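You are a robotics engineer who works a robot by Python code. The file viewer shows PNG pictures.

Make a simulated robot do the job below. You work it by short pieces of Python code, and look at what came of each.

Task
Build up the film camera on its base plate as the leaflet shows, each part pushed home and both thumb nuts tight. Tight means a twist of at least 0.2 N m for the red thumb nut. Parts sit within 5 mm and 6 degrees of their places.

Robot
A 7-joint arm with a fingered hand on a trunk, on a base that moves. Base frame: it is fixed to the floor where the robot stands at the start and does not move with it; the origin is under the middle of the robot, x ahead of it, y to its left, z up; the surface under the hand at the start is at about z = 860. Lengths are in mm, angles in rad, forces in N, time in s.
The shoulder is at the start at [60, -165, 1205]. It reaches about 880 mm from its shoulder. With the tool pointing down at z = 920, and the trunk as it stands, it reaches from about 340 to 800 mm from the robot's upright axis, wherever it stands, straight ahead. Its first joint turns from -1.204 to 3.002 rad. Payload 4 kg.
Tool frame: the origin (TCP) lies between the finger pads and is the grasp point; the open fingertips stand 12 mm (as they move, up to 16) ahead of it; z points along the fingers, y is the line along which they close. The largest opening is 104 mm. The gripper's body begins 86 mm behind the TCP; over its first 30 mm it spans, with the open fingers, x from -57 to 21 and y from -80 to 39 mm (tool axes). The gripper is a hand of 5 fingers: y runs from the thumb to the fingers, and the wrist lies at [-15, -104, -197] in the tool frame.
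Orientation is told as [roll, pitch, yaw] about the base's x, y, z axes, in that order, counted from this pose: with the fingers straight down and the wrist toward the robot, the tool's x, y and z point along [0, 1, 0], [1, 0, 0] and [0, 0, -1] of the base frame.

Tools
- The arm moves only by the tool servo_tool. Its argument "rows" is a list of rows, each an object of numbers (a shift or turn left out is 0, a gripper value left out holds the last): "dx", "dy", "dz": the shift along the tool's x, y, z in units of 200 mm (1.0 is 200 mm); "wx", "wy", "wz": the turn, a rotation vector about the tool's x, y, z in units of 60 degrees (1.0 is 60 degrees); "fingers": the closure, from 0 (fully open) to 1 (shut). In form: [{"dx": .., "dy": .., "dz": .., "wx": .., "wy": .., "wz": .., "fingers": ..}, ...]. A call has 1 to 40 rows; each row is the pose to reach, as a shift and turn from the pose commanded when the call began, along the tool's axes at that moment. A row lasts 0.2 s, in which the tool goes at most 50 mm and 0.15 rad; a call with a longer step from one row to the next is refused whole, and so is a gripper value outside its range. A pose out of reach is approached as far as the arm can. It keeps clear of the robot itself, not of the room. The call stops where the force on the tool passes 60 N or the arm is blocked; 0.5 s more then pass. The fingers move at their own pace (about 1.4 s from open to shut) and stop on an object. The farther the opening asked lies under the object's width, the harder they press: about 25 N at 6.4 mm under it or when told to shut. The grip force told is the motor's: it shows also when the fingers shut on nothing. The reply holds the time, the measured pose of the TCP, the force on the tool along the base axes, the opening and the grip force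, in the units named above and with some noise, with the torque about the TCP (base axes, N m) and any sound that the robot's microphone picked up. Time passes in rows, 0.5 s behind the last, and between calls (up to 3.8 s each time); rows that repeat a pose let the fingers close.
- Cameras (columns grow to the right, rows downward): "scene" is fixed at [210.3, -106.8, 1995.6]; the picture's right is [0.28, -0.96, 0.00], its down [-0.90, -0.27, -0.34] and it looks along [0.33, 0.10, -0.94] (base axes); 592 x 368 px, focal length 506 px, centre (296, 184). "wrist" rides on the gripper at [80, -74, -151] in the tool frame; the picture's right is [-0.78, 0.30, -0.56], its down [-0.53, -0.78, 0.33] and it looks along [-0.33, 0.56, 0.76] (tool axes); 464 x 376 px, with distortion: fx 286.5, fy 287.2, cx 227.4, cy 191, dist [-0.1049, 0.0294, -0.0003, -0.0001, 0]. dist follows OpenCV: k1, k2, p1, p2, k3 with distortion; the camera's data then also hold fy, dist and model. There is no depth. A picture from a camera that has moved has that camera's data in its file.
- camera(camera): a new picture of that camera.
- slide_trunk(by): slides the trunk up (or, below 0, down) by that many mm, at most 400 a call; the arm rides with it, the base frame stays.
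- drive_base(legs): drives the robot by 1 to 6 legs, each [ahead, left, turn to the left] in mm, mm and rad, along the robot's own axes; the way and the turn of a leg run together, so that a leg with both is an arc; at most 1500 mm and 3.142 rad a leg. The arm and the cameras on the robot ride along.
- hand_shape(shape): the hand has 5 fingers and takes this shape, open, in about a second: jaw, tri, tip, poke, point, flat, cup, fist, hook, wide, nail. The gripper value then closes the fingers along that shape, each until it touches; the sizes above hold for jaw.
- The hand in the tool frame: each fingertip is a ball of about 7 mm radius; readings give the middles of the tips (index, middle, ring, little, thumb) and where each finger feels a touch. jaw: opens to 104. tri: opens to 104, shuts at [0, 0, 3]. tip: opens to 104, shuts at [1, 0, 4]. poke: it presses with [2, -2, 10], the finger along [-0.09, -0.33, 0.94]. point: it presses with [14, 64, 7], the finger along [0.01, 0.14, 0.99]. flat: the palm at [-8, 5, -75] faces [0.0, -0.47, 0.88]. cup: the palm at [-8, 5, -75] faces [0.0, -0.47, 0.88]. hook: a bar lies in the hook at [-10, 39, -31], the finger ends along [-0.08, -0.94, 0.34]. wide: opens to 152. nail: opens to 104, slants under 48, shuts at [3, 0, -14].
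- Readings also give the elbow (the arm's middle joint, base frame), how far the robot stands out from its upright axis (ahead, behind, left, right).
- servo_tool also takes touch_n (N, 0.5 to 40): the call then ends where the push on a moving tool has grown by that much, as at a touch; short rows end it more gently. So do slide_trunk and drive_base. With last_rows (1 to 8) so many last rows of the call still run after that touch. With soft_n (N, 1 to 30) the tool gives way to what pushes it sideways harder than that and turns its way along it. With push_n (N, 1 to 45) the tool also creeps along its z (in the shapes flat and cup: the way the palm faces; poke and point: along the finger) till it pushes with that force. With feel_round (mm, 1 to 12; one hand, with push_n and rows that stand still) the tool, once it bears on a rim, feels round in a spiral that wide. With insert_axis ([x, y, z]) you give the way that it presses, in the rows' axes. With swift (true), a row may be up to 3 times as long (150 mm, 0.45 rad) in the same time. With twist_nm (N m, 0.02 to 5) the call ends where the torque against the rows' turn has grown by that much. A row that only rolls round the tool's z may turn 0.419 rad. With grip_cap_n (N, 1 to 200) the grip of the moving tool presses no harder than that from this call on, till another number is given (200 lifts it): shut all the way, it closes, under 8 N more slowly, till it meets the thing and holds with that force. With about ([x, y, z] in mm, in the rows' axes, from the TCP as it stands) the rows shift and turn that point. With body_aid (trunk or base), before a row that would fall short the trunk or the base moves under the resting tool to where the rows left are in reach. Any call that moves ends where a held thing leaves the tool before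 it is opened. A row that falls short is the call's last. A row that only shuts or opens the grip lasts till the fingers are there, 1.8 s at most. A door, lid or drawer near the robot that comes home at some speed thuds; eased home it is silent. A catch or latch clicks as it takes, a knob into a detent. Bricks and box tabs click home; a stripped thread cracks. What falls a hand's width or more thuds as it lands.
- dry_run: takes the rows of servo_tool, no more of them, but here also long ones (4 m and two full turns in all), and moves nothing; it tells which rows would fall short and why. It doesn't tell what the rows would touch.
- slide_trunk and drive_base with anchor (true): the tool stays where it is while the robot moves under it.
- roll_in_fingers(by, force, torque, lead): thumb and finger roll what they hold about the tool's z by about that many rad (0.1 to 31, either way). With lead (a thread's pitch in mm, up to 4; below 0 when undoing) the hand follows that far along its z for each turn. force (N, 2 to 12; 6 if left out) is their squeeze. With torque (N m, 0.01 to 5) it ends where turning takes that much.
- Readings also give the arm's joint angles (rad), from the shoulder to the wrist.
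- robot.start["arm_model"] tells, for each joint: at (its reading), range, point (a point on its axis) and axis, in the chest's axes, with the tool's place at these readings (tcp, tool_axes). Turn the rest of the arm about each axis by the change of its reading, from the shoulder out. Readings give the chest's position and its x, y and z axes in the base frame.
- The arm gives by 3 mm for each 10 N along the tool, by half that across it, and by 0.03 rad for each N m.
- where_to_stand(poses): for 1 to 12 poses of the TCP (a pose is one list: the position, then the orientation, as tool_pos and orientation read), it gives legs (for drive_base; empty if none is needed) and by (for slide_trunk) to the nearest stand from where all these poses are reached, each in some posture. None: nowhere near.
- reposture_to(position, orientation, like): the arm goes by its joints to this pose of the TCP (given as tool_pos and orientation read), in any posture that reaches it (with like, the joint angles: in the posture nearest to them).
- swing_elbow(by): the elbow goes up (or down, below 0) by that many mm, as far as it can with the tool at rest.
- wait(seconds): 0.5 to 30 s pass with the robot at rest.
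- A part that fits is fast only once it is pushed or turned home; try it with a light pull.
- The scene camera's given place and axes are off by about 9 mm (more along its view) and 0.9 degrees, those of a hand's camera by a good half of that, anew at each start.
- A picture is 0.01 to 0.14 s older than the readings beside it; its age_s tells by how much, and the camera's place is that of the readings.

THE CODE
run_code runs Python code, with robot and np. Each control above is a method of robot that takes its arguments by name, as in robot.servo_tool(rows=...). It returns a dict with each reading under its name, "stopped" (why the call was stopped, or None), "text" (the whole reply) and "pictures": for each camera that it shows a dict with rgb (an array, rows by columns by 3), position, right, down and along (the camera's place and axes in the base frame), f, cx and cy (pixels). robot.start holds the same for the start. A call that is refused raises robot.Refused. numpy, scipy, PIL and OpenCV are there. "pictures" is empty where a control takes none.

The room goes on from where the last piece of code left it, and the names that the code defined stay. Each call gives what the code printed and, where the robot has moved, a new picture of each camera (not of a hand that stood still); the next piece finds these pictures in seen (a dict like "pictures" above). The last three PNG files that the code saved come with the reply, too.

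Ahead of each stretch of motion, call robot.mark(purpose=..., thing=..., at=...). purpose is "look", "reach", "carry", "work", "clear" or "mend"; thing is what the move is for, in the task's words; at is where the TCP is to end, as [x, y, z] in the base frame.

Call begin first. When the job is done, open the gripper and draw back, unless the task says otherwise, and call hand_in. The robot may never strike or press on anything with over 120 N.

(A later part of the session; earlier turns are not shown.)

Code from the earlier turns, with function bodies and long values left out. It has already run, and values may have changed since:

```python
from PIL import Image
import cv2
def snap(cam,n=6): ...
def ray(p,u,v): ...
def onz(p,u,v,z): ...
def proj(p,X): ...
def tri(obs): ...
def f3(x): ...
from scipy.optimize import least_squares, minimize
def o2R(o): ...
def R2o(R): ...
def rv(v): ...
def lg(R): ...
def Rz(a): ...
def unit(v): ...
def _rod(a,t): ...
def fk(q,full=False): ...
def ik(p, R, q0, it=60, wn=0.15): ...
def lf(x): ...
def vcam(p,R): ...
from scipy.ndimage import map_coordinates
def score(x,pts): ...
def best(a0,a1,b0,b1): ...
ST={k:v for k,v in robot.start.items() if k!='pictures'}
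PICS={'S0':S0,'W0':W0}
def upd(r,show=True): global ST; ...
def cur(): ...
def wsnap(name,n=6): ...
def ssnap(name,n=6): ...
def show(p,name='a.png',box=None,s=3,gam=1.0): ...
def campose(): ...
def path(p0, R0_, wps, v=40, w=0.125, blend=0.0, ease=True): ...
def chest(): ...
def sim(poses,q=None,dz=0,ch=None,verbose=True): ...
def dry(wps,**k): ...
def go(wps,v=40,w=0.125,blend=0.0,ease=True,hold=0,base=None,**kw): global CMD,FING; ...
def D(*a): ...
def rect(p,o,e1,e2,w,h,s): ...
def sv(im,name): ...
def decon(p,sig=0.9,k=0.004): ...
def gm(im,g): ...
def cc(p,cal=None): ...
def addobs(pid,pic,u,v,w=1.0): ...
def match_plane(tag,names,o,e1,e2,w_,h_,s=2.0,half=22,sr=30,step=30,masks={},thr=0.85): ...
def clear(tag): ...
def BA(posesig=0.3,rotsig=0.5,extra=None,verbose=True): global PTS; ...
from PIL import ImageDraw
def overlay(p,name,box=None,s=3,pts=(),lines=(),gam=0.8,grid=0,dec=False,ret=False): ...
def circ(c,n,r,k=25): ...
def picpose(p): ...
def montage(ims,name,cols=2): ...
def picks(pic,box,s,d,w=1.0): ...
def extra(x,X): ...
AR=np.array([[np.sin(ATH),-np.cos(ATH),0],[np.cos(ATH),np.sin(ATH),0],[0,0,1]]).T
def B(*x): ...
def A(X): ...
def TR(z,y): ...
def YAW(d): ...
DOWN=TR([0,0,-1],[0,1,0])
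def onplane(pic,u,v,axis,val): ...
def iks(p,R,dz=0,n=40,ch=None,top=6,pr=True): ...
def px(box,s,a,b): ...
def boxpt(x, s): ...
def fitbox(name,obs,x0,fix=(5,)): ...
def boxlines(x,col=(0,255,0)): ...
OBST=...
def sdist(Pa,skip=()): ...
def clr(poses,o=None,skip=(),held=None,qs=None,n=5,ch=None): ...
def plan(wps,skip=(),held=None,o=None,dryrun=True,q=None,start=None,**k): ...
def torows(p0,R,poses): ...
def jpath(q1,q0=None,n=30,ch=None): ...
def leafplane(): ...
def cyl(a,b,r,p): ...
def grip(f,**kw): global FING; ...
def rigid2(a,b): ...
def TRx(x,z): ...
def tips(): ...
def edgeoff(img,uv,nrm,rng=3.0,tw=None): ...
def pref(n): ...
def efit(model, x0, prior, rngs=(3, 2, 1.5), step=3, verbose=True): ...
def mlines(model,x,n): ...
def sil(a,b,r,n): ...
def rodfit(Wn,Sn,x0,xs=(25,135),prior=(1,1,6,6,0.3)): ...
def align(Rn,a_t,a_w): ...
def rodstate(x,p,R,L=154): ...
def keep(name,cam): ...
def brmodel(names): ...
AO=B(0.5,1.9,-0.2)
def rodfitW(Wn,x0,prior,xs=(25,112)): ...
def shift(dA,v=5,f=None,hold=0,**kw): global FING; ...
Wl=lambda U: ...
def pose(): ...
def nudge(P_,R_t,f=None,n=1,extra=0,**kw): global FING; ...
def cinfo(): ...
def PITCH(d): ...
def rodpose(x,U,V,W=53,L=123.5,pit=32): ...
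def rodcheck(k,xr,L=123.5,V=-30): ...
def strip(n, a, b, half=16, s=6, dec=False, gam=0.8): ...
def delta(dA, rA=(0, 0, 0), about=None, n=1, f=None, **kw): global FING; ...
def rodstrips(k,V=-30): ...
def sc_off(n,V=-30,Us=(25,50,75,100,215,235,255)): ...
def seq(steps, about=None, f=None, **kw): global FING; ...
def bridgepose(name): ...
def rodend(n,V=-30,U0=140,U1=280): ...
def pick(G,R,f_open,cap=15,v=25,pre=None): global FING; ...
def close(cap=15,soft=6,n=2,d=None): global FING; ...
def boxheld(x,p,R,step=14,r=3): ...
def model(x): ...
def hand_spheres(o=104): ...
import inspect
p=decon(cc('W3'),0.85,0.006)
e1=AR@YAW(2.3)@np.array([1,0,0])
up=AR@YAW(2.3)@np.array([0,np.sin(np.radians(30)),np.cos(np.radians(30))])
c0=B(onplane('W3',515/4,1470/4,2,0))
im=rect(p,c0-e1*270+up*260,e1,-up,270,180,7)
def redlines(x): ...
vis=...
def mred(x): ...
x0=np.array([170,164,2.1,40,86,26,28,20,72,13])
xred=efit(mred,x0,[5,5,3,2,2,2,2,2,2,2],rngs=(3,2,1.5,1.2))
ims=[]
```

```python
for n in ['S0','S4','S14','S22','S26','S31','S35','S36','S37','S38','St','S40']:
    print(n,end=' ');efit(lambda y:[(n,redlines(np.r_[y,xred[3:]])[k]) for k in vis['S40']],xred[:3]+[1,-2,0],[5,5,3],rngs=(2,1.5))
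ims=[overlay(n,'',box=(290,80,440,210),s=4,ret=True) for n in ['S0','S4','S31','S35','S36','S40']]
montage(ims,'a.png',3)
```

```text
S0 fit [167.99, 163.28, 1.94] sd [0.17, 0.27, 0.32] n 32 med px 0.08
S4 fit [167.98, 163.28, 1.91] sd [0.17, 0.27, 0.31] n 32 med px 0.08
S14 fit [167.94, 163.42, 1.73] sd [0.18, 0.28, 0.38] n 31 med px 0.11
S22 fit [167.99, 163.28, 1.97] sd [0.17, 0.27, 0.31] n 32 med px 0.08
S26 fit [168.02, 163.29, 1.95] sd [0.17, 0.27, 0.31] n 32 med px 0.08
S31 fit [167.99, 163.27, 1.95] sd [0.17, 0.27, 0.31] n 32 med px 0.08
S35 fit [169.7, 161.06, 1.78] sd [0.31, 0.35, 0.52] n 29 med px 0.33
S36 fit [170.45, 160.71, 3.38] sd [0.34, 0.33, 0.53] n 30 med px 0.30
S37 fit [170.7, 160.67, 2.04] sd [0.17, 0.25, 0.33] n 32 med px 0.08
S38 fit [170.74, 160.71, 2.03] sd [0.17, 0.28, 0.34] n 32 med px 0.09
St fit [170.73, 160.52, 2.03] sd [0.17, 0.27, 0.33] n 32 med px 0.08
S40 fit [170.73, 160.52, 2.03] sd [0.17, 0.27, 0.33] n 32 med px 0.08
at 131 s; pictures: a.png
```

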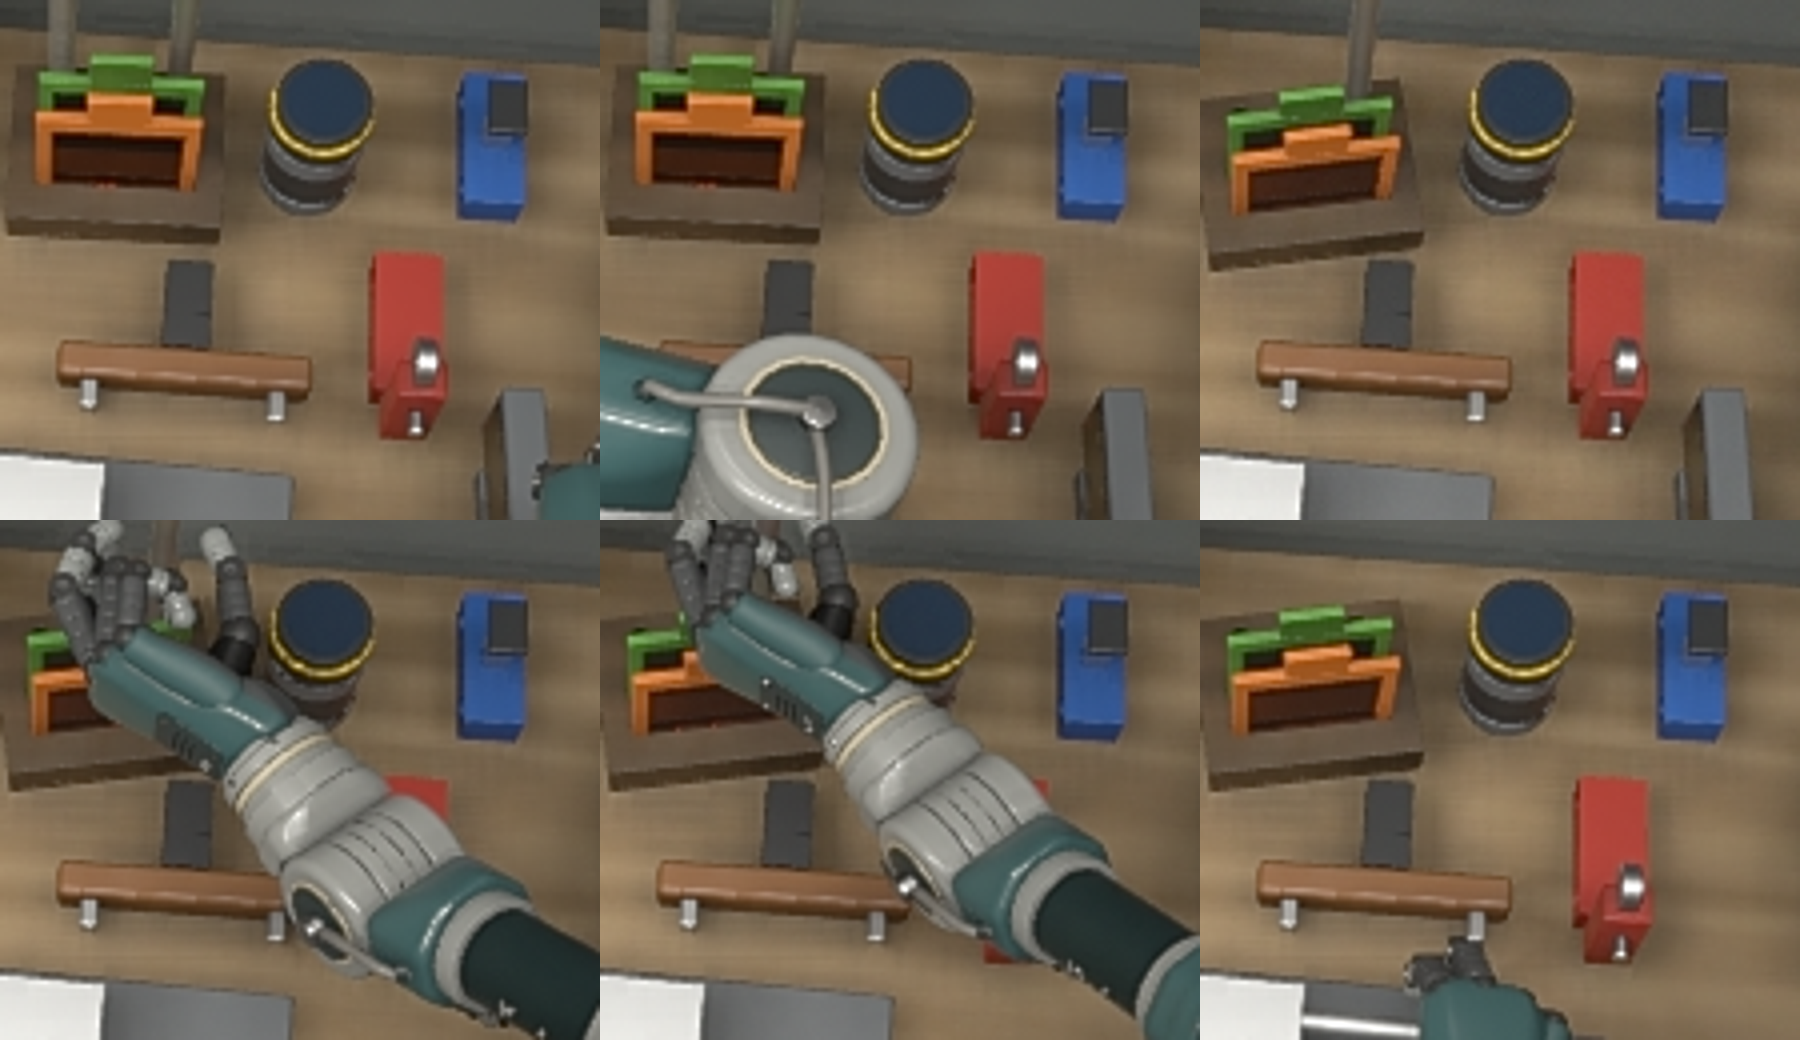

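```python
PARTS={}
def bx(u0,u1,v0,v1,w0,w1,**k): return dict(t='box',c=np.array([u0+u1,v0+v1,w0+w1])/2.,h=np.abs([u1-u0,v1-v0,w1-w0])/2.,R=k.pop('R',np.eye(3)),**k)
def cy(a,b,r,**k): return dict(t='cyl',a=np.array(a,float),b=np.array(b,float),r=r,**k)
def ring(c,n,r,**k): return dict(t='ring',c=np.array(c,float),n=unit(np.array(n,float)),r=r,**k)
def pl(*pts,**k): return dict(t='poly',p=np.array(pts,float),**k)
def part(name,prims,t=None,R=None):
    old=PARTS.get(name,{})
    PARTS[name]=dict(prims=prims,t=np.array(t,float) if t is not None else old['t'],R=(YAW(R) if np.isscalar(R) else R) if R is not None else old.get('R',np.eye(3)))
def hitprim(pr,o,D):
    # first entry parameter s of o+s*D (inf if none)
    if pr['t']=='box':
        o=(o-pr['c'])@pr['R'];D=D@pr['R'];D=np.where(np.abs(D)<1e-9,1e-9,D);h=pr['h']-0.05
        t1=(-h-o)/D;t2=(h-o)/D;a=np.minimum(t1,t2).max(1);b=np.maximum(t1,t2).min(1)
        return np.where((a<b)&(b>0),a,np.inf)
    if pr['t']=='cyl':
        ax=pr['b']-pr['a'];Ln=np.linalg.norm(ax);ax=ax/Ln;o=o-pr['a'];oz=o@ax;dz=D@ax;dz=np.where(np.abs(dz)<1e-9,1e-9,dz)
        op=o-oz*ax;Dp=D-dz[:,None]*ax;a_=(Dp*Dp).sum(1)+1e-12;b_=Dp@op;c_=op@op-(pr['r']-0.15)**2;ds=b_*b_-a_*c_
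        sq=np.sqrt(np.maximum(ds,0));t1=(0.05-oz)/dz;t2=(Ln-0.05-oz)/dz
        a=np.maximum((-b_-sq)/a_,np.minimum(t1,t2));b=np.minimum((-b_+sq)/a_,np.maximum(t1,t2))
        return np.where((ds>0)&(a<b)&(b>0),a,np.inf)
    return np.full(len(D),np.inf)
def primedges(pr,o,st):
    # sample points and tangents in the part frame; o: camera in the part frame
    P=[];T=[]
    def seg(a,b,m=1.5):
        Ln=np.linalg.norm(b-a)
        if Ln<2*m+0.5: return
        n=max(1,int((Ln-2*m)/st));s=(m+(np.arange(n)+0.5)/n*(Ln-2*m))/Ln;P.append(a+s[:,None]*(b-a));T.append(np.repeat([(b-a)/Ln],n,0))
    def cir(c,n,r):
        a=unit(np.cross(n,[0.3,0.5,0.81]));b=np.cross(n,a);k=max(8,int(2*np.pi*r/st));t=np.arange(k)*2*np.pi/k
        P.append(c+r*(np.cos(t)[:,None]*a+np.sin(t)[:,None]*b));T.append(-np.sin(t)[:,None]*a+np.cos(t)[:,None]*b)
    if pr.get('noedge'): return np.zeros((0,3)),np.zeros((0,3))
    if pr['t']=='box':
        for i in range(3):
            j,k=(i+1)%3,(i+2)%3
            for sj in(-1,1):
                for sk in(-1,1):
                    a=np.zeros(3);a[j]=sj*pr['h'][j];a[k]=sk*pr['h'][k];b=a.copy();a[i]=-pr['h'][i];b[i]=pr['h'][i];seg(pr['c']+pr['R']@a,pr['c']+pr['R']@b)
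    elif pr['t']=='cyl':
        a,b,r=pr['a'],pr['b'],pr['r'];ax=unit(b-a)
        if 'a' in pr.get('ends','ab'):cir(a,ax,r)
        if 'b' in pr.get('ends','ab'):cir(b,ax,r)
        d=(o-a)-ax*((o-a)@ax);D_=np.linalg.norm(d)
        if D_>r:
            d/=D_;t=np.cross(ax,d);s=r/D_;k=np.sqrt(1-s*s)
            for sg in(1,-1): e=r*(s*d+sg*k*t);seg(a+e,b+e,1.0)
    elif pr['t']=='ring': cir(pr['c'],pr['n'],pr['r'])
    else:
        for a,b in zip(pr['p'][:-1],pr['p'][1:]): seg(a,b,1.0)
    if not P: return np.zeros((0,3)),np.zeros((0,3))
    return np.concatenate(P),np.concatenate(T)
def robotballs(pic):
    p=PICS[pic];st=p.get('st') or ST;sh=ST['shape'];ST['shape']=st['shape'];S=hand_spheres(st['opening']);ST['shape']=sh
    if 'dist' in p:
        pt,R=picpose(pic);S=S[:-6]
    else: pt,R=np.array(st['tool_pos']),o2R(st['orientation'])
    tp=np.array(st['fingertips']);S=np.r_[S,np.c_[tp,np.full(5,8.)],np.c_[tp*[1,1.1,1]-[0,0,9],np.full(5,8.5)]]
    C=pt+S[:,:3]@R.T;r=S[:,3]
    if 'dist' not in p:
        w=pt+R@[-15,-104,-197];e=np.array(st['elbow']);c=np.array(st['chest position'])+np.array(st['chest axes']).T@[60,-165,30]
        C=np.r_[C,np.linspace(w,e,16),np.linspace(e,c,10)];r=np.r_[r,np.full(16,52),np.full(10,65)]
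    return A(C),r
PALM=np.array([(900,440),(990,430),(1180,560),(1392,735),(1392,1128),(1135,1128),(1040,1000),(985,885),(860,570),(868,490)])/3.
def visible(pic,XA,occ,poses,mg=1.0,robot_=True):
    c=cc(pic);o=A(c['position']);D=XA-o;Ln=np.linalg.norm(D,axis=1);ok=(D@(AR.T@c['along']))>0.35*Ln
    for k in occ:
        t,R=poses[k]
        for pr in PARTS[k]['prims']:
            ok&=hitprim(pr,(o-t)@R,D@R)>1-0.6/Ln
    if robot_:
        C,r=robotballs(pic);E=C-o;s=(D@E.T)/Ln[:,None];d2=(E*E).sum(1)[None]-s*s
        ok&=~((d2<(r[None]+mg)**2)&(s<Ln[:,None]+r[None]*0.5)&(s>0)).any(1)
    uv=proj(c,AO+XA@AR.T);h,w_=c['fl'].shape[:2]
    ok&=(uv[:,0]>3)&(uv[:,0]<w_-4)&(uv[:,1]>3)&(uv[:,1]<h-4)
    if 'dist' in c and robot_:
        cont=PALM.astype(np.float32).reshape(-1,1,2);ok&=np.array([cv2.pointPolygonTest(cont,(float(a),float(b)),True)<-1 for a,b in uv])
    for poly in PICS[pic].get('mask',[]):
        cont=np.array(poly,np.float32).reshape(-1,1,2);ok&=np.array([cv2.pointPolygonTest(cont,(float(a),float(b)),False)<0 for a,b in uv])
    return ok
def samples(pic,k,poses,occ,spx=3.0):
    c=cc(pic);o=A(c['position']);t,R=poses[k];st=spx*np.linalg.norm(t-o)/c['f']
    E=[primedges(pr,(o-t)@R,st) for pr in PARTS[k]['prims']];P=np.concatenate([e[0] for e in E]);T=np.concatenate([e[1] for e in E]);I=np.concatenate([np.full(len(e[0]),i) for i,e in enumerate(E)])
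    ok=visible(pic,t+P@R.T,occ,poses);return P[ok],T[ok],I[ok]
def edgeoffs(img,uv,nr,rng):
    t=np.arange(-rng-1,rng+1.01,0.25);tg=np.c_[-nr[:,1],nr[:,0]];prof=0
    for k in(-1,0,1):
        q=uv[:,None]+tg[:,None]*k+t[None,:,None]*nr[:,None]
        prof=prof+np.stack([map_coordinates(img[...,c],[q[...,1],q[...,0]],order=3,mode='nearest',prefilter=False) for c in range(3)],-1)
    g=np.linalg.norm(np.gradient(prof/3,0.25,axis=1),axis=2)[:,3:-3];t=t[3:-3]
    m=g[:,1:-1];pk=(m>=g[:,:-2])&(m>g[:,2:])&(m>1.8);sc=np.where(pk,np.sqrt(m)*np.exp(-0.5*(t[1:-1]/(rng*0.6))**2),-1);i=sc.argmax(1)+1;j=np.arange(len(g))
    den=g[j,i-1]-2*g[j,i]+g[j,i+1];d=0.5*(g[j,i-1]-g[j,i+1])/np.where(np.abs(den)<1e-9,-1,den)
    return t[i]+np.clip(d,-1,1)*0.25,g[j,i],pk.any(1)
CORR={}
def camfix(pic,XA,y):
    # y: shift (mm) and turn (deg, about the camera's place) of the world as this picture sees it
    o=A(cc(pic)['position']);return o+(XA-o)@rv(np.radians(y[3:])).T+y[:3]
def pj(pic,XA,y=None):
    y=CORR.get(pic,np.zeros(6)) if y is None else y
    return proj(cc(pic),AO+camfix(pic,np.atleast_2d(XA),y)@AR.T)
def jfit(pics,free,fixed=(),occ=None,rngs=(3,2,1.5,1.2),cam=1.0,commit=True,sig=0.45,pr=True):
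    # free: {name: prior sd [u,v,w mm, ru,rv,rw deg]}
    names=list(free)+list(fixed);occ=names+list(occ or []);P0={k:(PARTS[k]['t'].copy(),PARTS[k]['R'].copy()) for k in occ};nf=len(free)
    prior=np.r_[np.concatenate([np.maximum(np.array(v,float),1e-3) for v in free.values()]) if nf else [],np.concatenate([np.maximum(cam*np.array([.8,.8,.8,.2,.2,.2] if n[0]=='W' else [1.5,1.5,1.5,.001,.001,.001]),1e-4) for n in pics])]
    x=np.zeros(len(prior))
    for j,n in enumerate(pics): x[6*(nf+j):6*(nf+j)+6]=CORR.get(n,np.zeros(6))*(cam>0)
    def poses(x):
        Q=dict(P0)
        for i,k in enumerate(free): Q[k]=(P0[k][0]+x[6*i:6*i+3],rv(np.radians(x[6*i+3:6*i+6]))@P0[k][1])
        return Q
    for rg in rngs:
        Q=poses(x);M=[]
        for j,n in enumerate(pics):
            y=x[6*(nf+j):6*(nf+j)+6]
            for k in names:
                P,T,I=samples(n,k,Q,occ)
                if len(P)<1: continue
                t,R=Q[k];uv=pj(n,t+P@R.T,y);tg=pj(n,t+(P+0.2*T)@R.T,y)-uv;tg/=np.linalg.norm(tg,axis=1)[:,None]+1e-12;nr=np.c_[-tg[:,1],tg[:,0]]
                o,g,ok=edgeoffs(pref(n),uv,nr,rg if n[0]=='W' else max(1.0,rg*0.65))
                wt=np.array([PARTS[k]['prims'][i].get('wt',1.0) for i in I])
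                if ok.any(): M.append((j,n,k,P[ok],(uv+nr*o[:,None])[ok],nr[ok],(np.minimum(1,g/8)*wt)[ok]))
        def f(x,split=False):
            Q=poses(x);r=[((pj(n,Q[k][0]+P@Q[k][1].T,x[6*(nf+j):6*(nf+j)+6])-uv)*nr).sum(1)*w/sig for j,n,k,P,uv,nr,w in M]
            if split: return r
            r=np.concatenate(r);r=np.sign(r)*np.sqrt(np.log1p(r*r*2)/2)
            return np.r_[r,x/prior]
        r=least_squares(f,x,x_scale=prior,max_nfev=15);x=r.x
    Q=poses(x);sd=np.sqrt(np.diag(np.linalg.inv(r.jac.T@r.jac)))
    if pr:
        for i,k in enumerate(free): print(k,'t',np.round(Q[k][0],2).tolist(),'rot',np.round(np.degrees(lg(Q[k][1])),2).tolist(),'sd',np.round(sd[6*i:6*i+6],2).tolist())
        print('  ',[(n,k,len(P),round(float(np.median(np.abs(rr))*sig),2)) for (j,n,k,P,*_),rr in zip(M,f(x,True))])
        if cam>0: print('   cam',{n:np.round(x[6*(nf+j):6*(nf+j)+6],2).tolist() for j,n in enumerate(pics)})
    if commit:
        for k in free: PARTS[k]['t'],PARTS[k]['R']=Q[k]
        for j,n in enumerate(pics): CORR[n]=x[6*(nf+j):6*(nf+j)+6]
    return Q
def view(pic,names,ctr=None,r=None,size=900,occ=None,gam=0.75,dec=False,pts=(),box=None):
    poses={k:(v['t'],v['R']) for k,v in PARTS.items()};c=cc(pic);h,w_=c['fl'].shape[:2]
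    if box is None:
        if ctr is None: box=(0,0,w_,h)
        else:
            u=pj(pic,np.array(ctr,float))[0];rp=int(r*c['f']/np.linalg.norm(B(ctr)-c['position']));box=(int(u[0])-rp,int(u[1])-rp,int(u[0])+rp,int(u[1])+rp)
    s=max(1,int(size/(box[2]-box[0])));I=overlay(pic,'',box=box,s=s,gam=gam,dec=dec,ret=True);d=ImageDraw.Draw(I)
    T=lambda uv:((uv[0]-box[0]+0.5)*s-0.5,(uv[1]-box[1]+0.5)*s-0.5)
    for i,k in enumerate(names):
        P,Tg,_=samples(pic,k,poses,list(names)+list(occ or []),spx=max(0.6,7/s));t,R=poses[k]
        if len(P):
            for q in pj(pic,t+P@R.T): a,b=T(q);d.rectangle([a-.5,b-.5,a+.5,b+.5],fill=[(0,255,0),(0,255,255),(255,255,0),(255,0,255)][i%4])
    for X in pts:
        a,b=T(pj(pic,np.array(X,float))[0]);d.line([a-6,b,a+6,b],fill=(255,0,255));d.line([a,b-6,a,b+6],fill=(255,0,255))
    d.text((4,4),'%s box %s s %d'%(pic,box[:2],s),fill=(255,255,0));return I
part('base',[bx(-170,110,-70,70,0,10),bx(-120,0,-46,46,38,67.7),bx(-110,-10,-30,30,10,38,noedge=1),cy([-30.4,0,67.7],[-30.4,0,78],4,ends='',wt=.5),cy([-100.3,0,67.7],[-100.3,0,78],4,ends='',wt=.5)],[0,0,0],0)
part('rodN',[cy([-80,0,0],[169,0,0],7.5,ends='b')],[0,-30,53],0);part('rodF',[cy([-80,0,0],[169,0,0],7.5,ends='b')],[0,30,53],0)
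def redprims(su=40,sv=88,h=26,tu=27,tv=19.3,th=72,hw=13.3,gv=-50,gw=73,gr=15,gt=12,pw=45,plen=12,prr=4):
    # origin: middle between the two holes
    a=su/2;b=sv/2
    return [bx(-a,a,-b,b,-hw,h-hw),bx(-tu/2,tu/2,-b-tv,-b,-hw,th-hw),cy([-gt/2,gv,gw-hw],[gt/2,gv,gw-hw],gr,wt=.5),cy([0,-b-tv,pw-hw],[0,-b-tv-plen,pw-hw],prr,wt=.3,ends='b')]+[ring([s*a,v,0],[1,0,0],7.7,wt=.6) for s in(-1,1) for v in(-30,30)]
part('red',redprims(),[169,163.4,13.3],1.9)
montage([view('W22',['red'],[170,140,35],75),view('W40',['base','rodN','rodF'],size=930),view('S40',['base','rodN','rodF','red'],[50,50,40],200),view('W37',['base','rodN','red'],size=930)],'a.png')
```

```text
at 131 s; pictures: a.png
```

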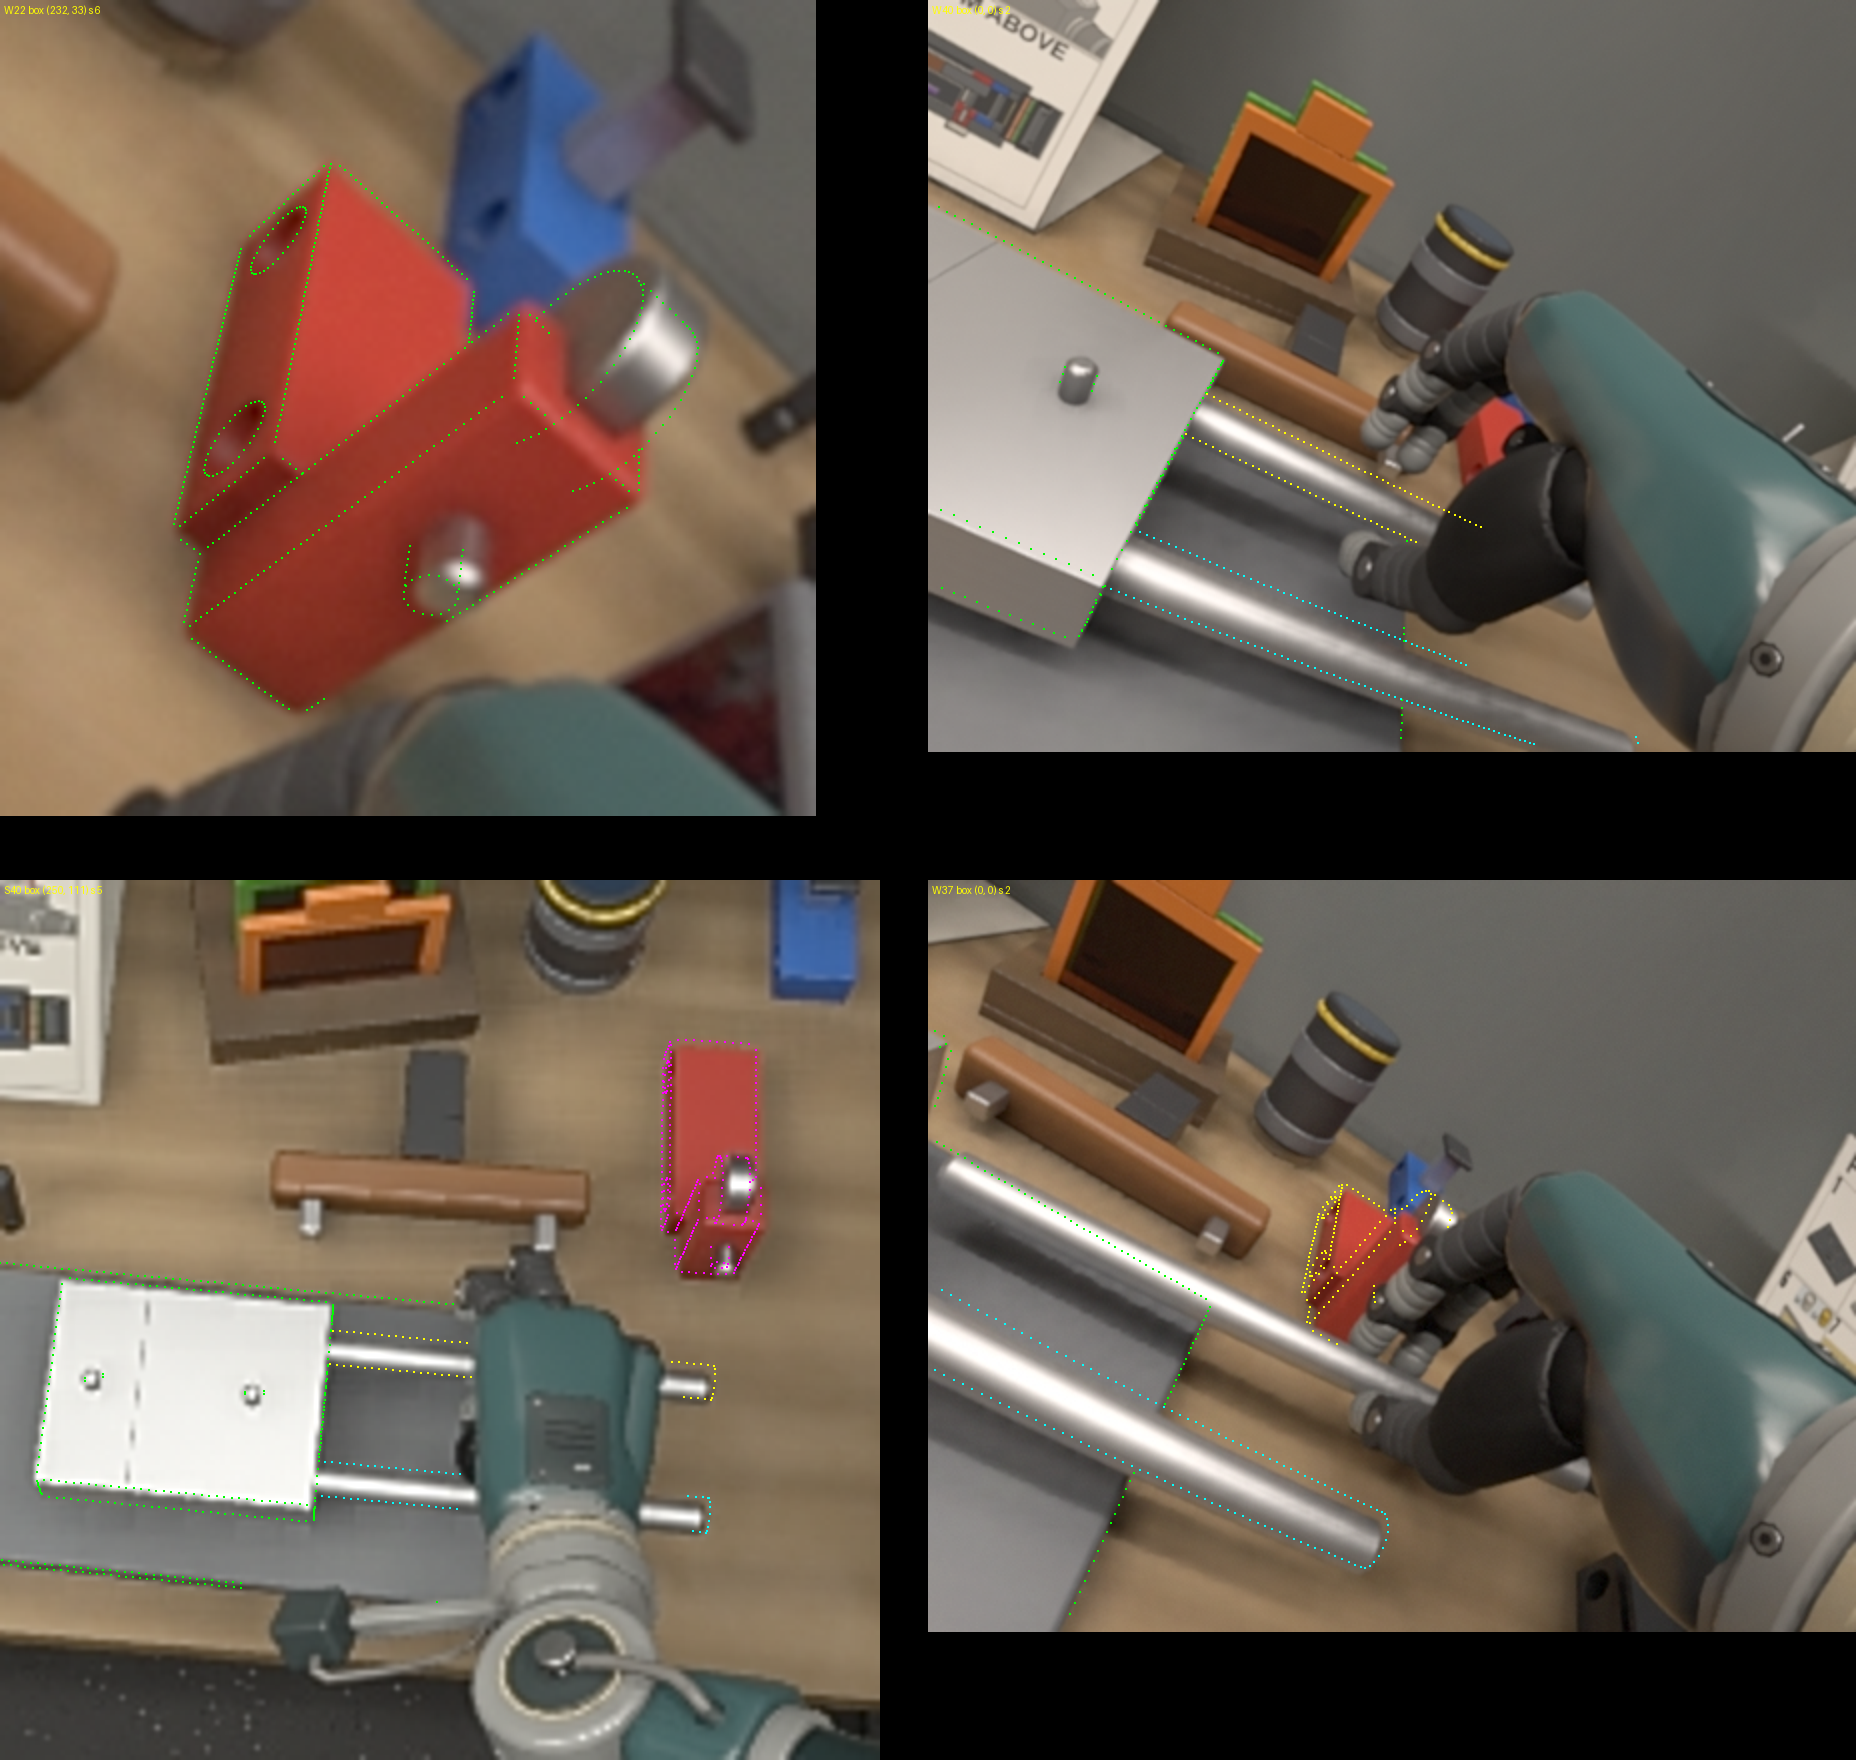

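```python
SH={}
def shape(name,fn,t=None,R=None,**kw):
    d={k:v.default for k,v in inspect.signature(fn).parameters.items()};d.update(kw);SH[name]=(fn,d);part(name,fn(**d),t,R)
def samples(pic,k,poses,occ,spx=3.0,keys=()):
    c=cc(pic);o=A(c['position']);t,R=poses[k];st=spx*np.linalg.norm(t-o)/c['f']*1.000137
    E=[primedges(pr,(o-t)@R,st) for pr in PARTS[k]['prims']];P=np.concatenate([e[0] for e in E]);T=np.concatenate([e[1] for e in E]);I=np.concatenate([np.full(len(e[0]),i) for i,e in enumerate(E)])
    ok=visible(pic,t+P@R.T,occ,poses)
    if not keys: return P[ok],T[ok],I[ok]
    J=[];fn,d=SH[k]
    for key in keys:
        for e in(1e-5,-1e-5):
            P2=np.concatenate([primedges(pr,(o-t)@R,st)[0] for pr in fn(**dict(d,**{key:d[key]+e}))])
            if P2.shape==P.shape: break
        J.append((P2-P)[ok]/e)
    return P[ok],T[ok],I[ok],np.stack(J,-1)
def jfit(pics,free,fixed=(),occ=None,rngs=(3,2,1.5,1.2),cam=1.0,commit=True,sig=0.45,pr=True,sh={}):
    names=list(free)+list(fixed);occ=names+list(occ or []);P0={k:(PARTS[k]['t'].copy(),PARTS[k]['R'].copy()) for k in occ};nf=len(free);npic=len(pics)
    prior=np.r_[np.concatenate([np.maximum(np.array(v,float),1e-3) for v in free.values()]) if nf else [],np.concatenate([np.maximum(cam*np.array([.8,.8,.8,.2,.2,.2] if n[0]=='W' else [1.5,1.5,1.5,.001,.001,.001]),1e-4) for n in pics])]
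    sl={};th0={}
    for k,d in sh.items(): sl[k]=slice(len(prior),len(prior)+len(d));prior=np.r_[prior,list(d.values())];th0[k]=np.array([SH[k][1][q] for q in d],float)
    x=np.zeros(len(prior))
    for j,n in enumerate(pics): x[6*(nf+j):6*(nf+j)+6]=CORR.get(n,np.zeros(6))*(cam>0)
    def poses(x):
        Q=dict(P0)
        for i,k in enumerate(free): Q[k]=(P0[k][0]+x[6*i:6*i+3],rv(np.radians(x[6*i+3:6*i+6]))@P0[k][1])
        return Q
    def setsh(x):
        for k,d in sh.items(): SH[k][1].update(zip(d,(th0[k]+x[sl[k]]).tolist()));PARTS[k]['prims']=SH[k][0](**SH[k][1])
    for rg in rngs:
        Q=poses(x);M=[];xl=x.copy();setsh(x)
        for j,n in enumerate(pics):
            y=x[6*(nf+j):6*(nf+j)+6]
            for k in names:
                S=samples(n,k,Q,occ,keys=list(sh.get(k,())));P,T,I=S[:3]
                if len(P)<1: continue
                t,R=Q[k];uv=pj(n,t+P@R.T,y);tg=pj(n,t+(P+0.2*T)@R.T,y)-uv;tg/=np.linalg.norm(tg,axis=1)[:,None]+1e-12;nr=np.c_[-tg[:,1],tg[:,0]]
                o,g,ok=edgeoffs(pref(n),uv,nr,rg if n[0]=='W' else max(1.0,rg*0.65))
                wt=np.array([PARTS[k]['prims'][i].get('wt',1.0) for i in I])
                if ok.any(): M.append((j,n,k,P[ok],(uv+nr*o[:,None])[ok],nr[ok],(np.minimum(1,g/8)*wt)[ok],S[3][ok] if len(S)>3 else None))
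        def f(x,split=False):
            Q=poses(x);r=[((pj(n,Q[k][0]+(P if J is None else P+J@(x-xl)[sl[k]])@Q[k][1].T,x[6*(nf+j):6*(nf+j)+6])-uv)*nr).sum(1)*w/sig for j,n,k,P,uv,nr,w,J in M]
            if split: return r
            r=np.concatenate(r);r=np.sign(r)*np.sqrt(np.log1p(r*r*2)/2)
            return np.r_[r,x/prior]
        r=least_squares(f,x,x_scale=prior,max_nfev=15);x=r.x
    Q=poses(x);sd=np.sqrt(np.diag(np.linalg.inv(r.jac.T@r.jac)))
    if pr:
        for i,k in enumerate(free): print(k,'t',np.round(Q[k][0],2).tolist(),'rot',np.round(np.degrees(lg(Q[k][1])),2).tolist(),'sd',np.round(sd[6*i:6*i+6],2).tolist())
        for k,d in sh.items(): print('  shape',k,{q:(round(a,1),round(b,1)) for q,a,b in zip(d,(th0[k]+x[sl[k]]).tolist(),sd[sl[k]].tolist())})
        print('  ',[(n,k,len(P),round(float(np.median(np.abs(rr))*sig),2)) for (j,n,k,P,*_),rr in zip(M,f(x,True))])
        if cam>0: print('   cam',{n:np.round(x[6*(nf+j):6*(nf+j)+6],2).tolist() for j,n in enumerate(pics)})
    setsh(x if commit else x*0)
    if commit:
        for k in free: PARTS[k]['t'],PARTS[k]['R']=Q[k]
        for j,n in enumerate(pics): CORR[n]=x[6*(nf+j):6*(nf+j)+6]
    return Q
FLATP=[4,4,0.01,0.01,0.01,3];FULLP=[3,3,3,3,3,3]
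shape('red',redprims,[169,163.4,13.3],1.9,gv=-46,gw=74,prr=4.5,pw=46)
def blueprims(su=36,sv=86,h=26,hw=13.3,pu=0,ps=14,ph=62,qu=22,qv=30,qt=4):
    a=su/2;b=sv/2
    return [bx(-a,a,-b,b,-hw,h-hw),bx(pu-ps/2,pu+ps/2,-ps/2,ps/2,h-hw,ph-hw,wt=.5),bx(pu-qu/2,pu+qu/2,-qv/2,qv/2,ph-hw,ph+qt-hw)]+[ring([s*a,v,0],[1,0,0],7.7,wt=.6) for s in(-1,1) for v in(-30,30)]
shape('blue',blueprims,[216,291,13.3],1.6)
jfit(['W22','W15','W18','W0','W1','S0'],{'red':FLATP,'blue':FLATP},sh={'red':dict(su=2,sv=2,h=2,tu=2,tv=2,th=2,gv=4,gw=4,gr=3,gt=3,pw=3,plen=3,prr=1),'blue':dict(su=2,sv=2,h=2,pu=4,ps=3,ph=4,qu=4,qv=4,qt=2)});
montage([view('W22',['red','blue'],[190,200,35],100),view('W15',['red','blue'],[190,200,35],100),view('S0',['red','blue'],[190,210,40],130),view('W1',['red','blue'],[190,210,40],130)],'a.png')
```

```text
red t [168.4, 164.16, 13.3] rot [0.0, 0.0, 1.9] sd [0.53, 0.64, 0.01, 0.01, 0.01, 0.09]
blue t [215.26, 290.34, 13.3] rot [0.0, -0.0, 1.47] sd [0.63, 0.8, 0.01, 0.01, 0.01, 0.16]
  shape red {'su': (39.9, 0.1), 'sv': (87.7, 0.3), 'h': (25.0, 0.2), 'tu': (26.9, 0.1), 'tv': (20.4, 0.2), 'th': (72.2, 0.2), 'gv': (-46.1, 0.3), 'gw': (77.2, 0.4), 'gr': (13.0, 0.3), 'gt': (10.9, 0.3), 'pw': (47.3, 0.5), 'plen': (11.9, 0.6), 'prr': (4.0, 0.3)}
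  shape blue {'su': (36.0, 0.2), 'sv': (88.1, 0.4), 'h': (24.5, 0.2), 'pu': (-0.7, 0.2), 'ps': (14.5, 0.4), 'ph': (61.5, 0.3), 'qu': (23.7, 0.3), 'qv': (30.9, 0.6), 'qt': (3.0, 0.3)}
   [('W22', 'red', 208, 0.14), ('W22', 'blue', 115, 0.14), ('W15', 'red', 202, 0.14), ('W15', 'blue', 124, 0.16), ('W18', 'red', 196, 0.14), ('W18', 'blue', 110, 0.14), ('W0', 'red', 132, 0.15), ('W0', 'blue', 91, 0.15), ('W1', 'red', 139, 0.17), ('W1', 'blue', 92, 0.17), ('S0', 'red', 124, 0.15), ('S0', 'blue', 84, 0.16)]
   cam {'W22': [0.54, 0.06, -0.15, -0.04, -0.04, -0.04], 'W15': [-0.88, -0.1, -0.14, 0.06, -0.04, 0.0], 'W18': [0.51, 0.34, 0.08, 0.03, -0.08, -0.11], 'W0': [-0.15, -0.24, 0.03, 0.03, 0.02, 0.07], 'W1': [0.0, -0.07, 0.04, 0.01, -0.06, -0.0], 'S0': [-0.3, 0.02, 0.02, -0.0, 0.0, 0.0]}
at 131 s; pictures: a.png
```

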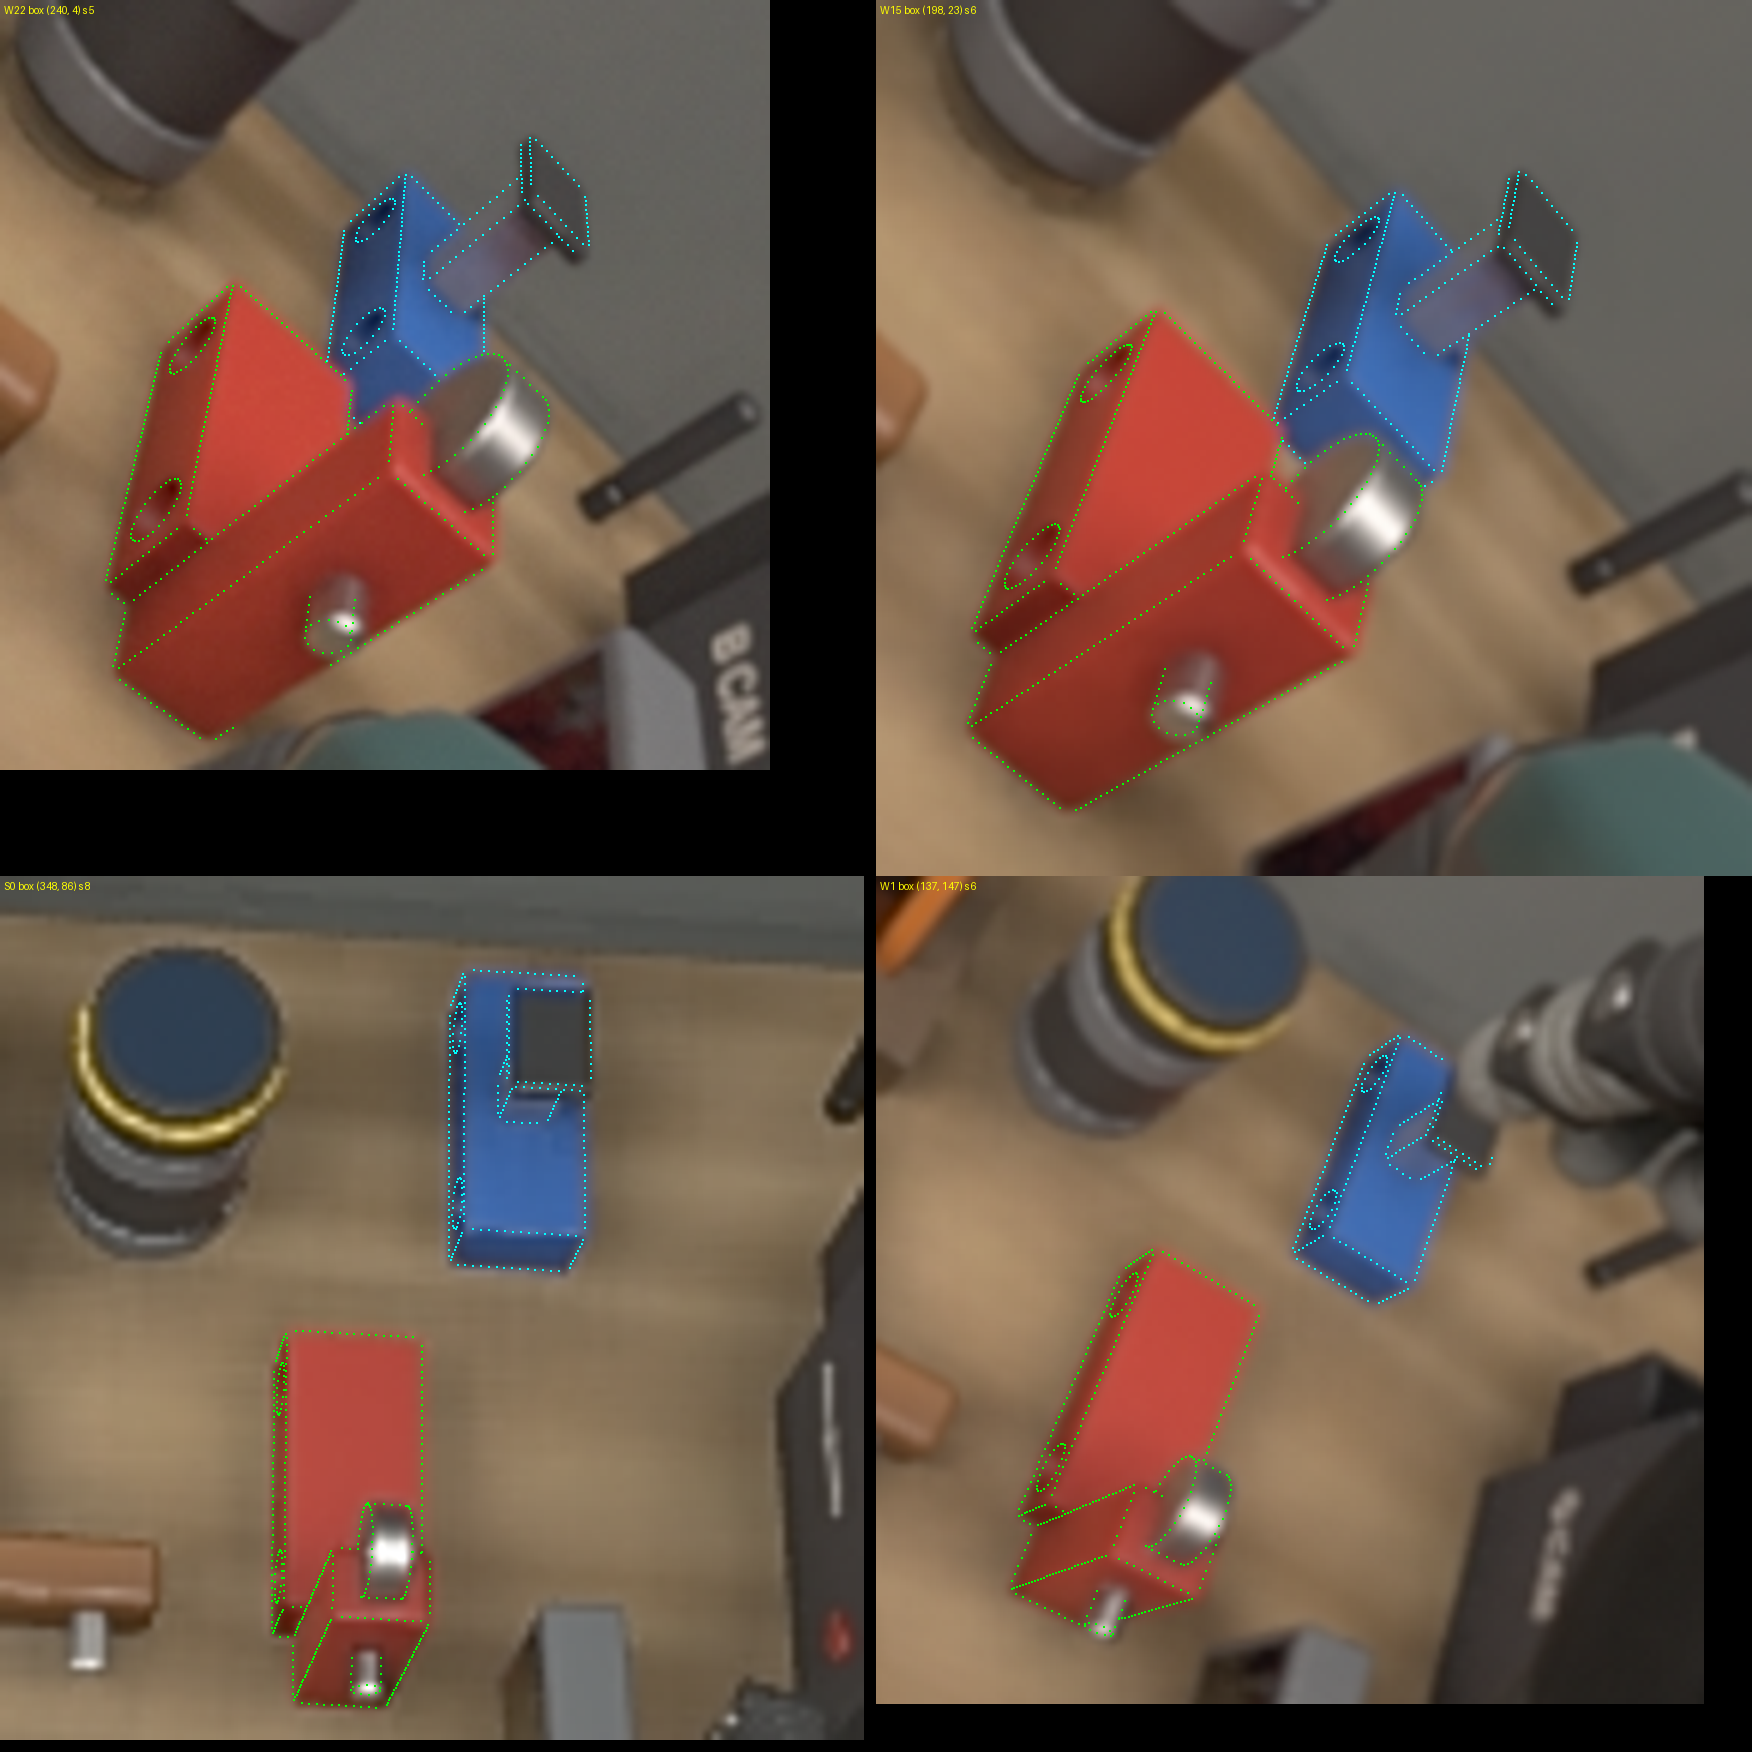

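```python
SH['red'][1].update(su=40,sv=88,h=25,pw=48.5,plen=13.5,prr=4.3,hw=13);SH['blue'][1].update(su=36,sv=88,h=25,pu=0,hw=13)
for k in('red','blue'): PARTS[k]['prims']=SH[k][0](**SH[k][1]);PARTS[k]['t'][2]=13
PARTS['red']['t']+=[2.7,-2.7,0]
jfit(['S40','St'],{'red':FLATP},fixed=['blue']);
def obst(name,k=None):
    # put a part's primitives into OBST as upright bounding boxes
    P=PARTS[name];yaw=np.degrees(np.arctan2(P['R'][1,0],P['R'][0,0]))
    for q in [q for q in OBST if q.startswith(name+'#')]: del OBST[q]
    for i,pr in enumerate(P['prims']):
        if pr['t']=='box': X=pr['c']+(np.array([[a,b,c] for a in(-1,1) for b in(-1,1) for c in(-1,1)])*pr['h'])@pr['R'].T
        elif pr['t']=='cyl': X=np.r_[circ(pr['a'],pr['b']-pr['a'],pr['r']),circ(pr['b'],pr['b']-pr['a'],pr['r'])]
        else: continue
        X=(P['t']+X@P['R'].T)@YAW(yaw);lo,hi=X.min(0),X.max(0);c=YAW(yaw)@((lo+hi)/2)
        OBST['%s#%d'%(name,i)]=np.array([c[0],c[1],yaw,hi[0]-lo[0],hi[1]-lo[1],lo[2],hi[2]])
def unobst(name):
    for q in [q for q in OBST if q==name or q.startswith(name+'#')]: del OBST[q]
def heldpts(name,p,R,st=10):
    P=PARTS[name];X=np.concatenate([primedges(dict(pr,noedge=0),np.array([1e4,3e3,5e3]),st)[0] for pr in P['prims']])
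    return np.c_[(AO+(P['t']+X@P['R'].T)@AR.T-p)@R,np.zeros(len(X))]
for k in('redbody','redtower','blue','bluepost'): del OBST[k]
obst('red');obst('blue')
def F(o): return 1-o/104.
def PP(name,x): return PARTS[name]['t']+PARTS[name]['R']@np.array(x,float)
def yawof(name): R=PARTS[name]['R'];return np.degrees(np.arctan2(R[1,0],R[0,0]))
g=PP('red',[0,-4,5.5]);Rg=YAW(90+yawof('red'))@DOWN;print(g)
p0,R0=campose()
wps=[(B(76,34,95),rv(0.25*lg(Rg@R0.T))@YAW(-15)@R0,0.72),(B(130,110,135),YAW(60)@DOWN,F(56)),(B(g+[0,0,85]),Rg,F(56)),(B(g),Rg,F(56),25)]
ps,qs=plan(wps)
clr(ps[3:],qs=qs[3:],n=8)
```

```text
red t [171.31, 161.74, 13.0] rot [0.0, 0.0, 1.98] sd [0.18, 0.35, 0.01, 0.01, 0.01, 0.17]
   [('S40', 'red', 122, 0.15), ('S40', 'blue', 84, 0.13), ('St', 'red', 123, 0.16), ('St', 'blue', 84, 0.12)]
   cam {'S40': [-0.48, -0.14, -0.08, -0.0, 0.0, 0.0], 'St': [-0.48, -0.17, -0.08, -0.0, 0.0, 0.0]}
[171.5 157.7  18.5]
rows 19 err 0.0 q [1.3, 0.82, -1.67, 0.88, 2.3, -1.28, -1.76] margin [1.06, 1.15, 0.3, 0.16, 0.53, 0.69, 1.04] elbowA [ 274.  -125.6  323.8]
clear: [('rodF', 4, 'row0', 's17'), ('red#0', 6, 'row17', 's0'), ('handle', 7, 'row18', 's1'), ('table', 7, 'row18', 's0'), ('rodN', 8, 'row0', 's18')]
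every row is in reach

clear: [('red#0', 6, 'row14', 's0'), ('handle', 7, 'row15', 's1'), ('table', 7, 'row15', 's0'), ('red#2', 14, 'row15', 's22'), ('lens', 21, 'row15', 's16'), ('rodF', 25, 'row0', 's17'), ('body', 26, 'row15', 's24'), ('red#1', 26, 'row15', 's4')]
at 131 s; pictures: scene, wrist
```

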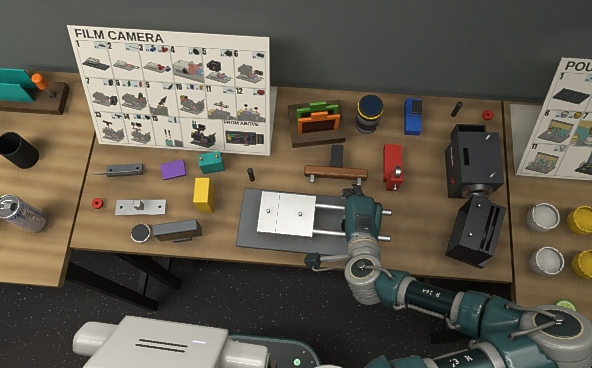

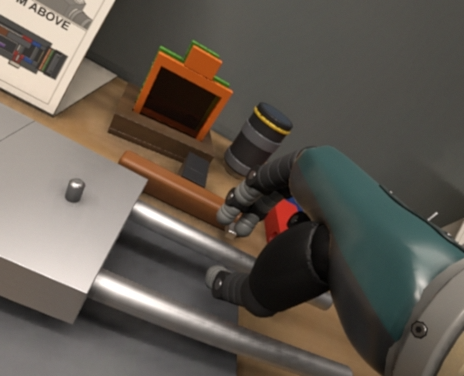

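```python
wps[0]=(B(74,29,95),wps[0][1],0.72)
robot.mark(purpose='reach',thing='red follow focus',at=B(g).round().tolist())
go(wps);
def look(i,n=3):
    wsnap('W%d'%i,n);ssnap('S%d'%i,n);return ['W%d'%i,'S%d'%i]
pics=look(41)
jfit(pics,{'red':FLATP},fixed=['blue'])
p,R=pose();print('red centre in tool',(B(PP('red',[0,0,0]))-p)@R,'tcpA',A(p))
montage([view('W41',['red','blue'],size=930),view('S41',['red','blue'],[190,150,40],200)],'a.png')
```

```text
t 136.2 pos [708.7, -177.6, 883.9] ori [ -0.3   0.  103.2] F [0.3, 0.3, 0.1] T [-0.03, -0.03, 0.06] open 55.0 grip 0.1 | stop: None 
  at [ 710.3 -176.8  884.3] [-13.5  22.6  89.3] err [ 3.3 -0.1  3. ] [-0.  -0.2 -0.1]
red t [172.06, 162.16, 13.0] rot [-0.0, 0.0, 1.25] sd [0.25, 0.28, 0.01, 0.01, 0.01, 0.14]
   [('W41', 'red', 274, 0.23), ('W41', 'blue', 11, 0.16), ('S41', 'red', 87, 0.15), ('S41', 'blue', 48, 0.12)]
   cam {'W41': [0.22, 1.35, 0.45, -0.12, -0.03, 0.0], 'S41': [-0.6, -0.64, 0.15, -0.0, 0.0, 0.0]}
red centre in tool [-2.7 -1.7  7.9] tcpA [172.4 160.1  21.3]
at 136 s; pictures: scene, wrist, a.png
```

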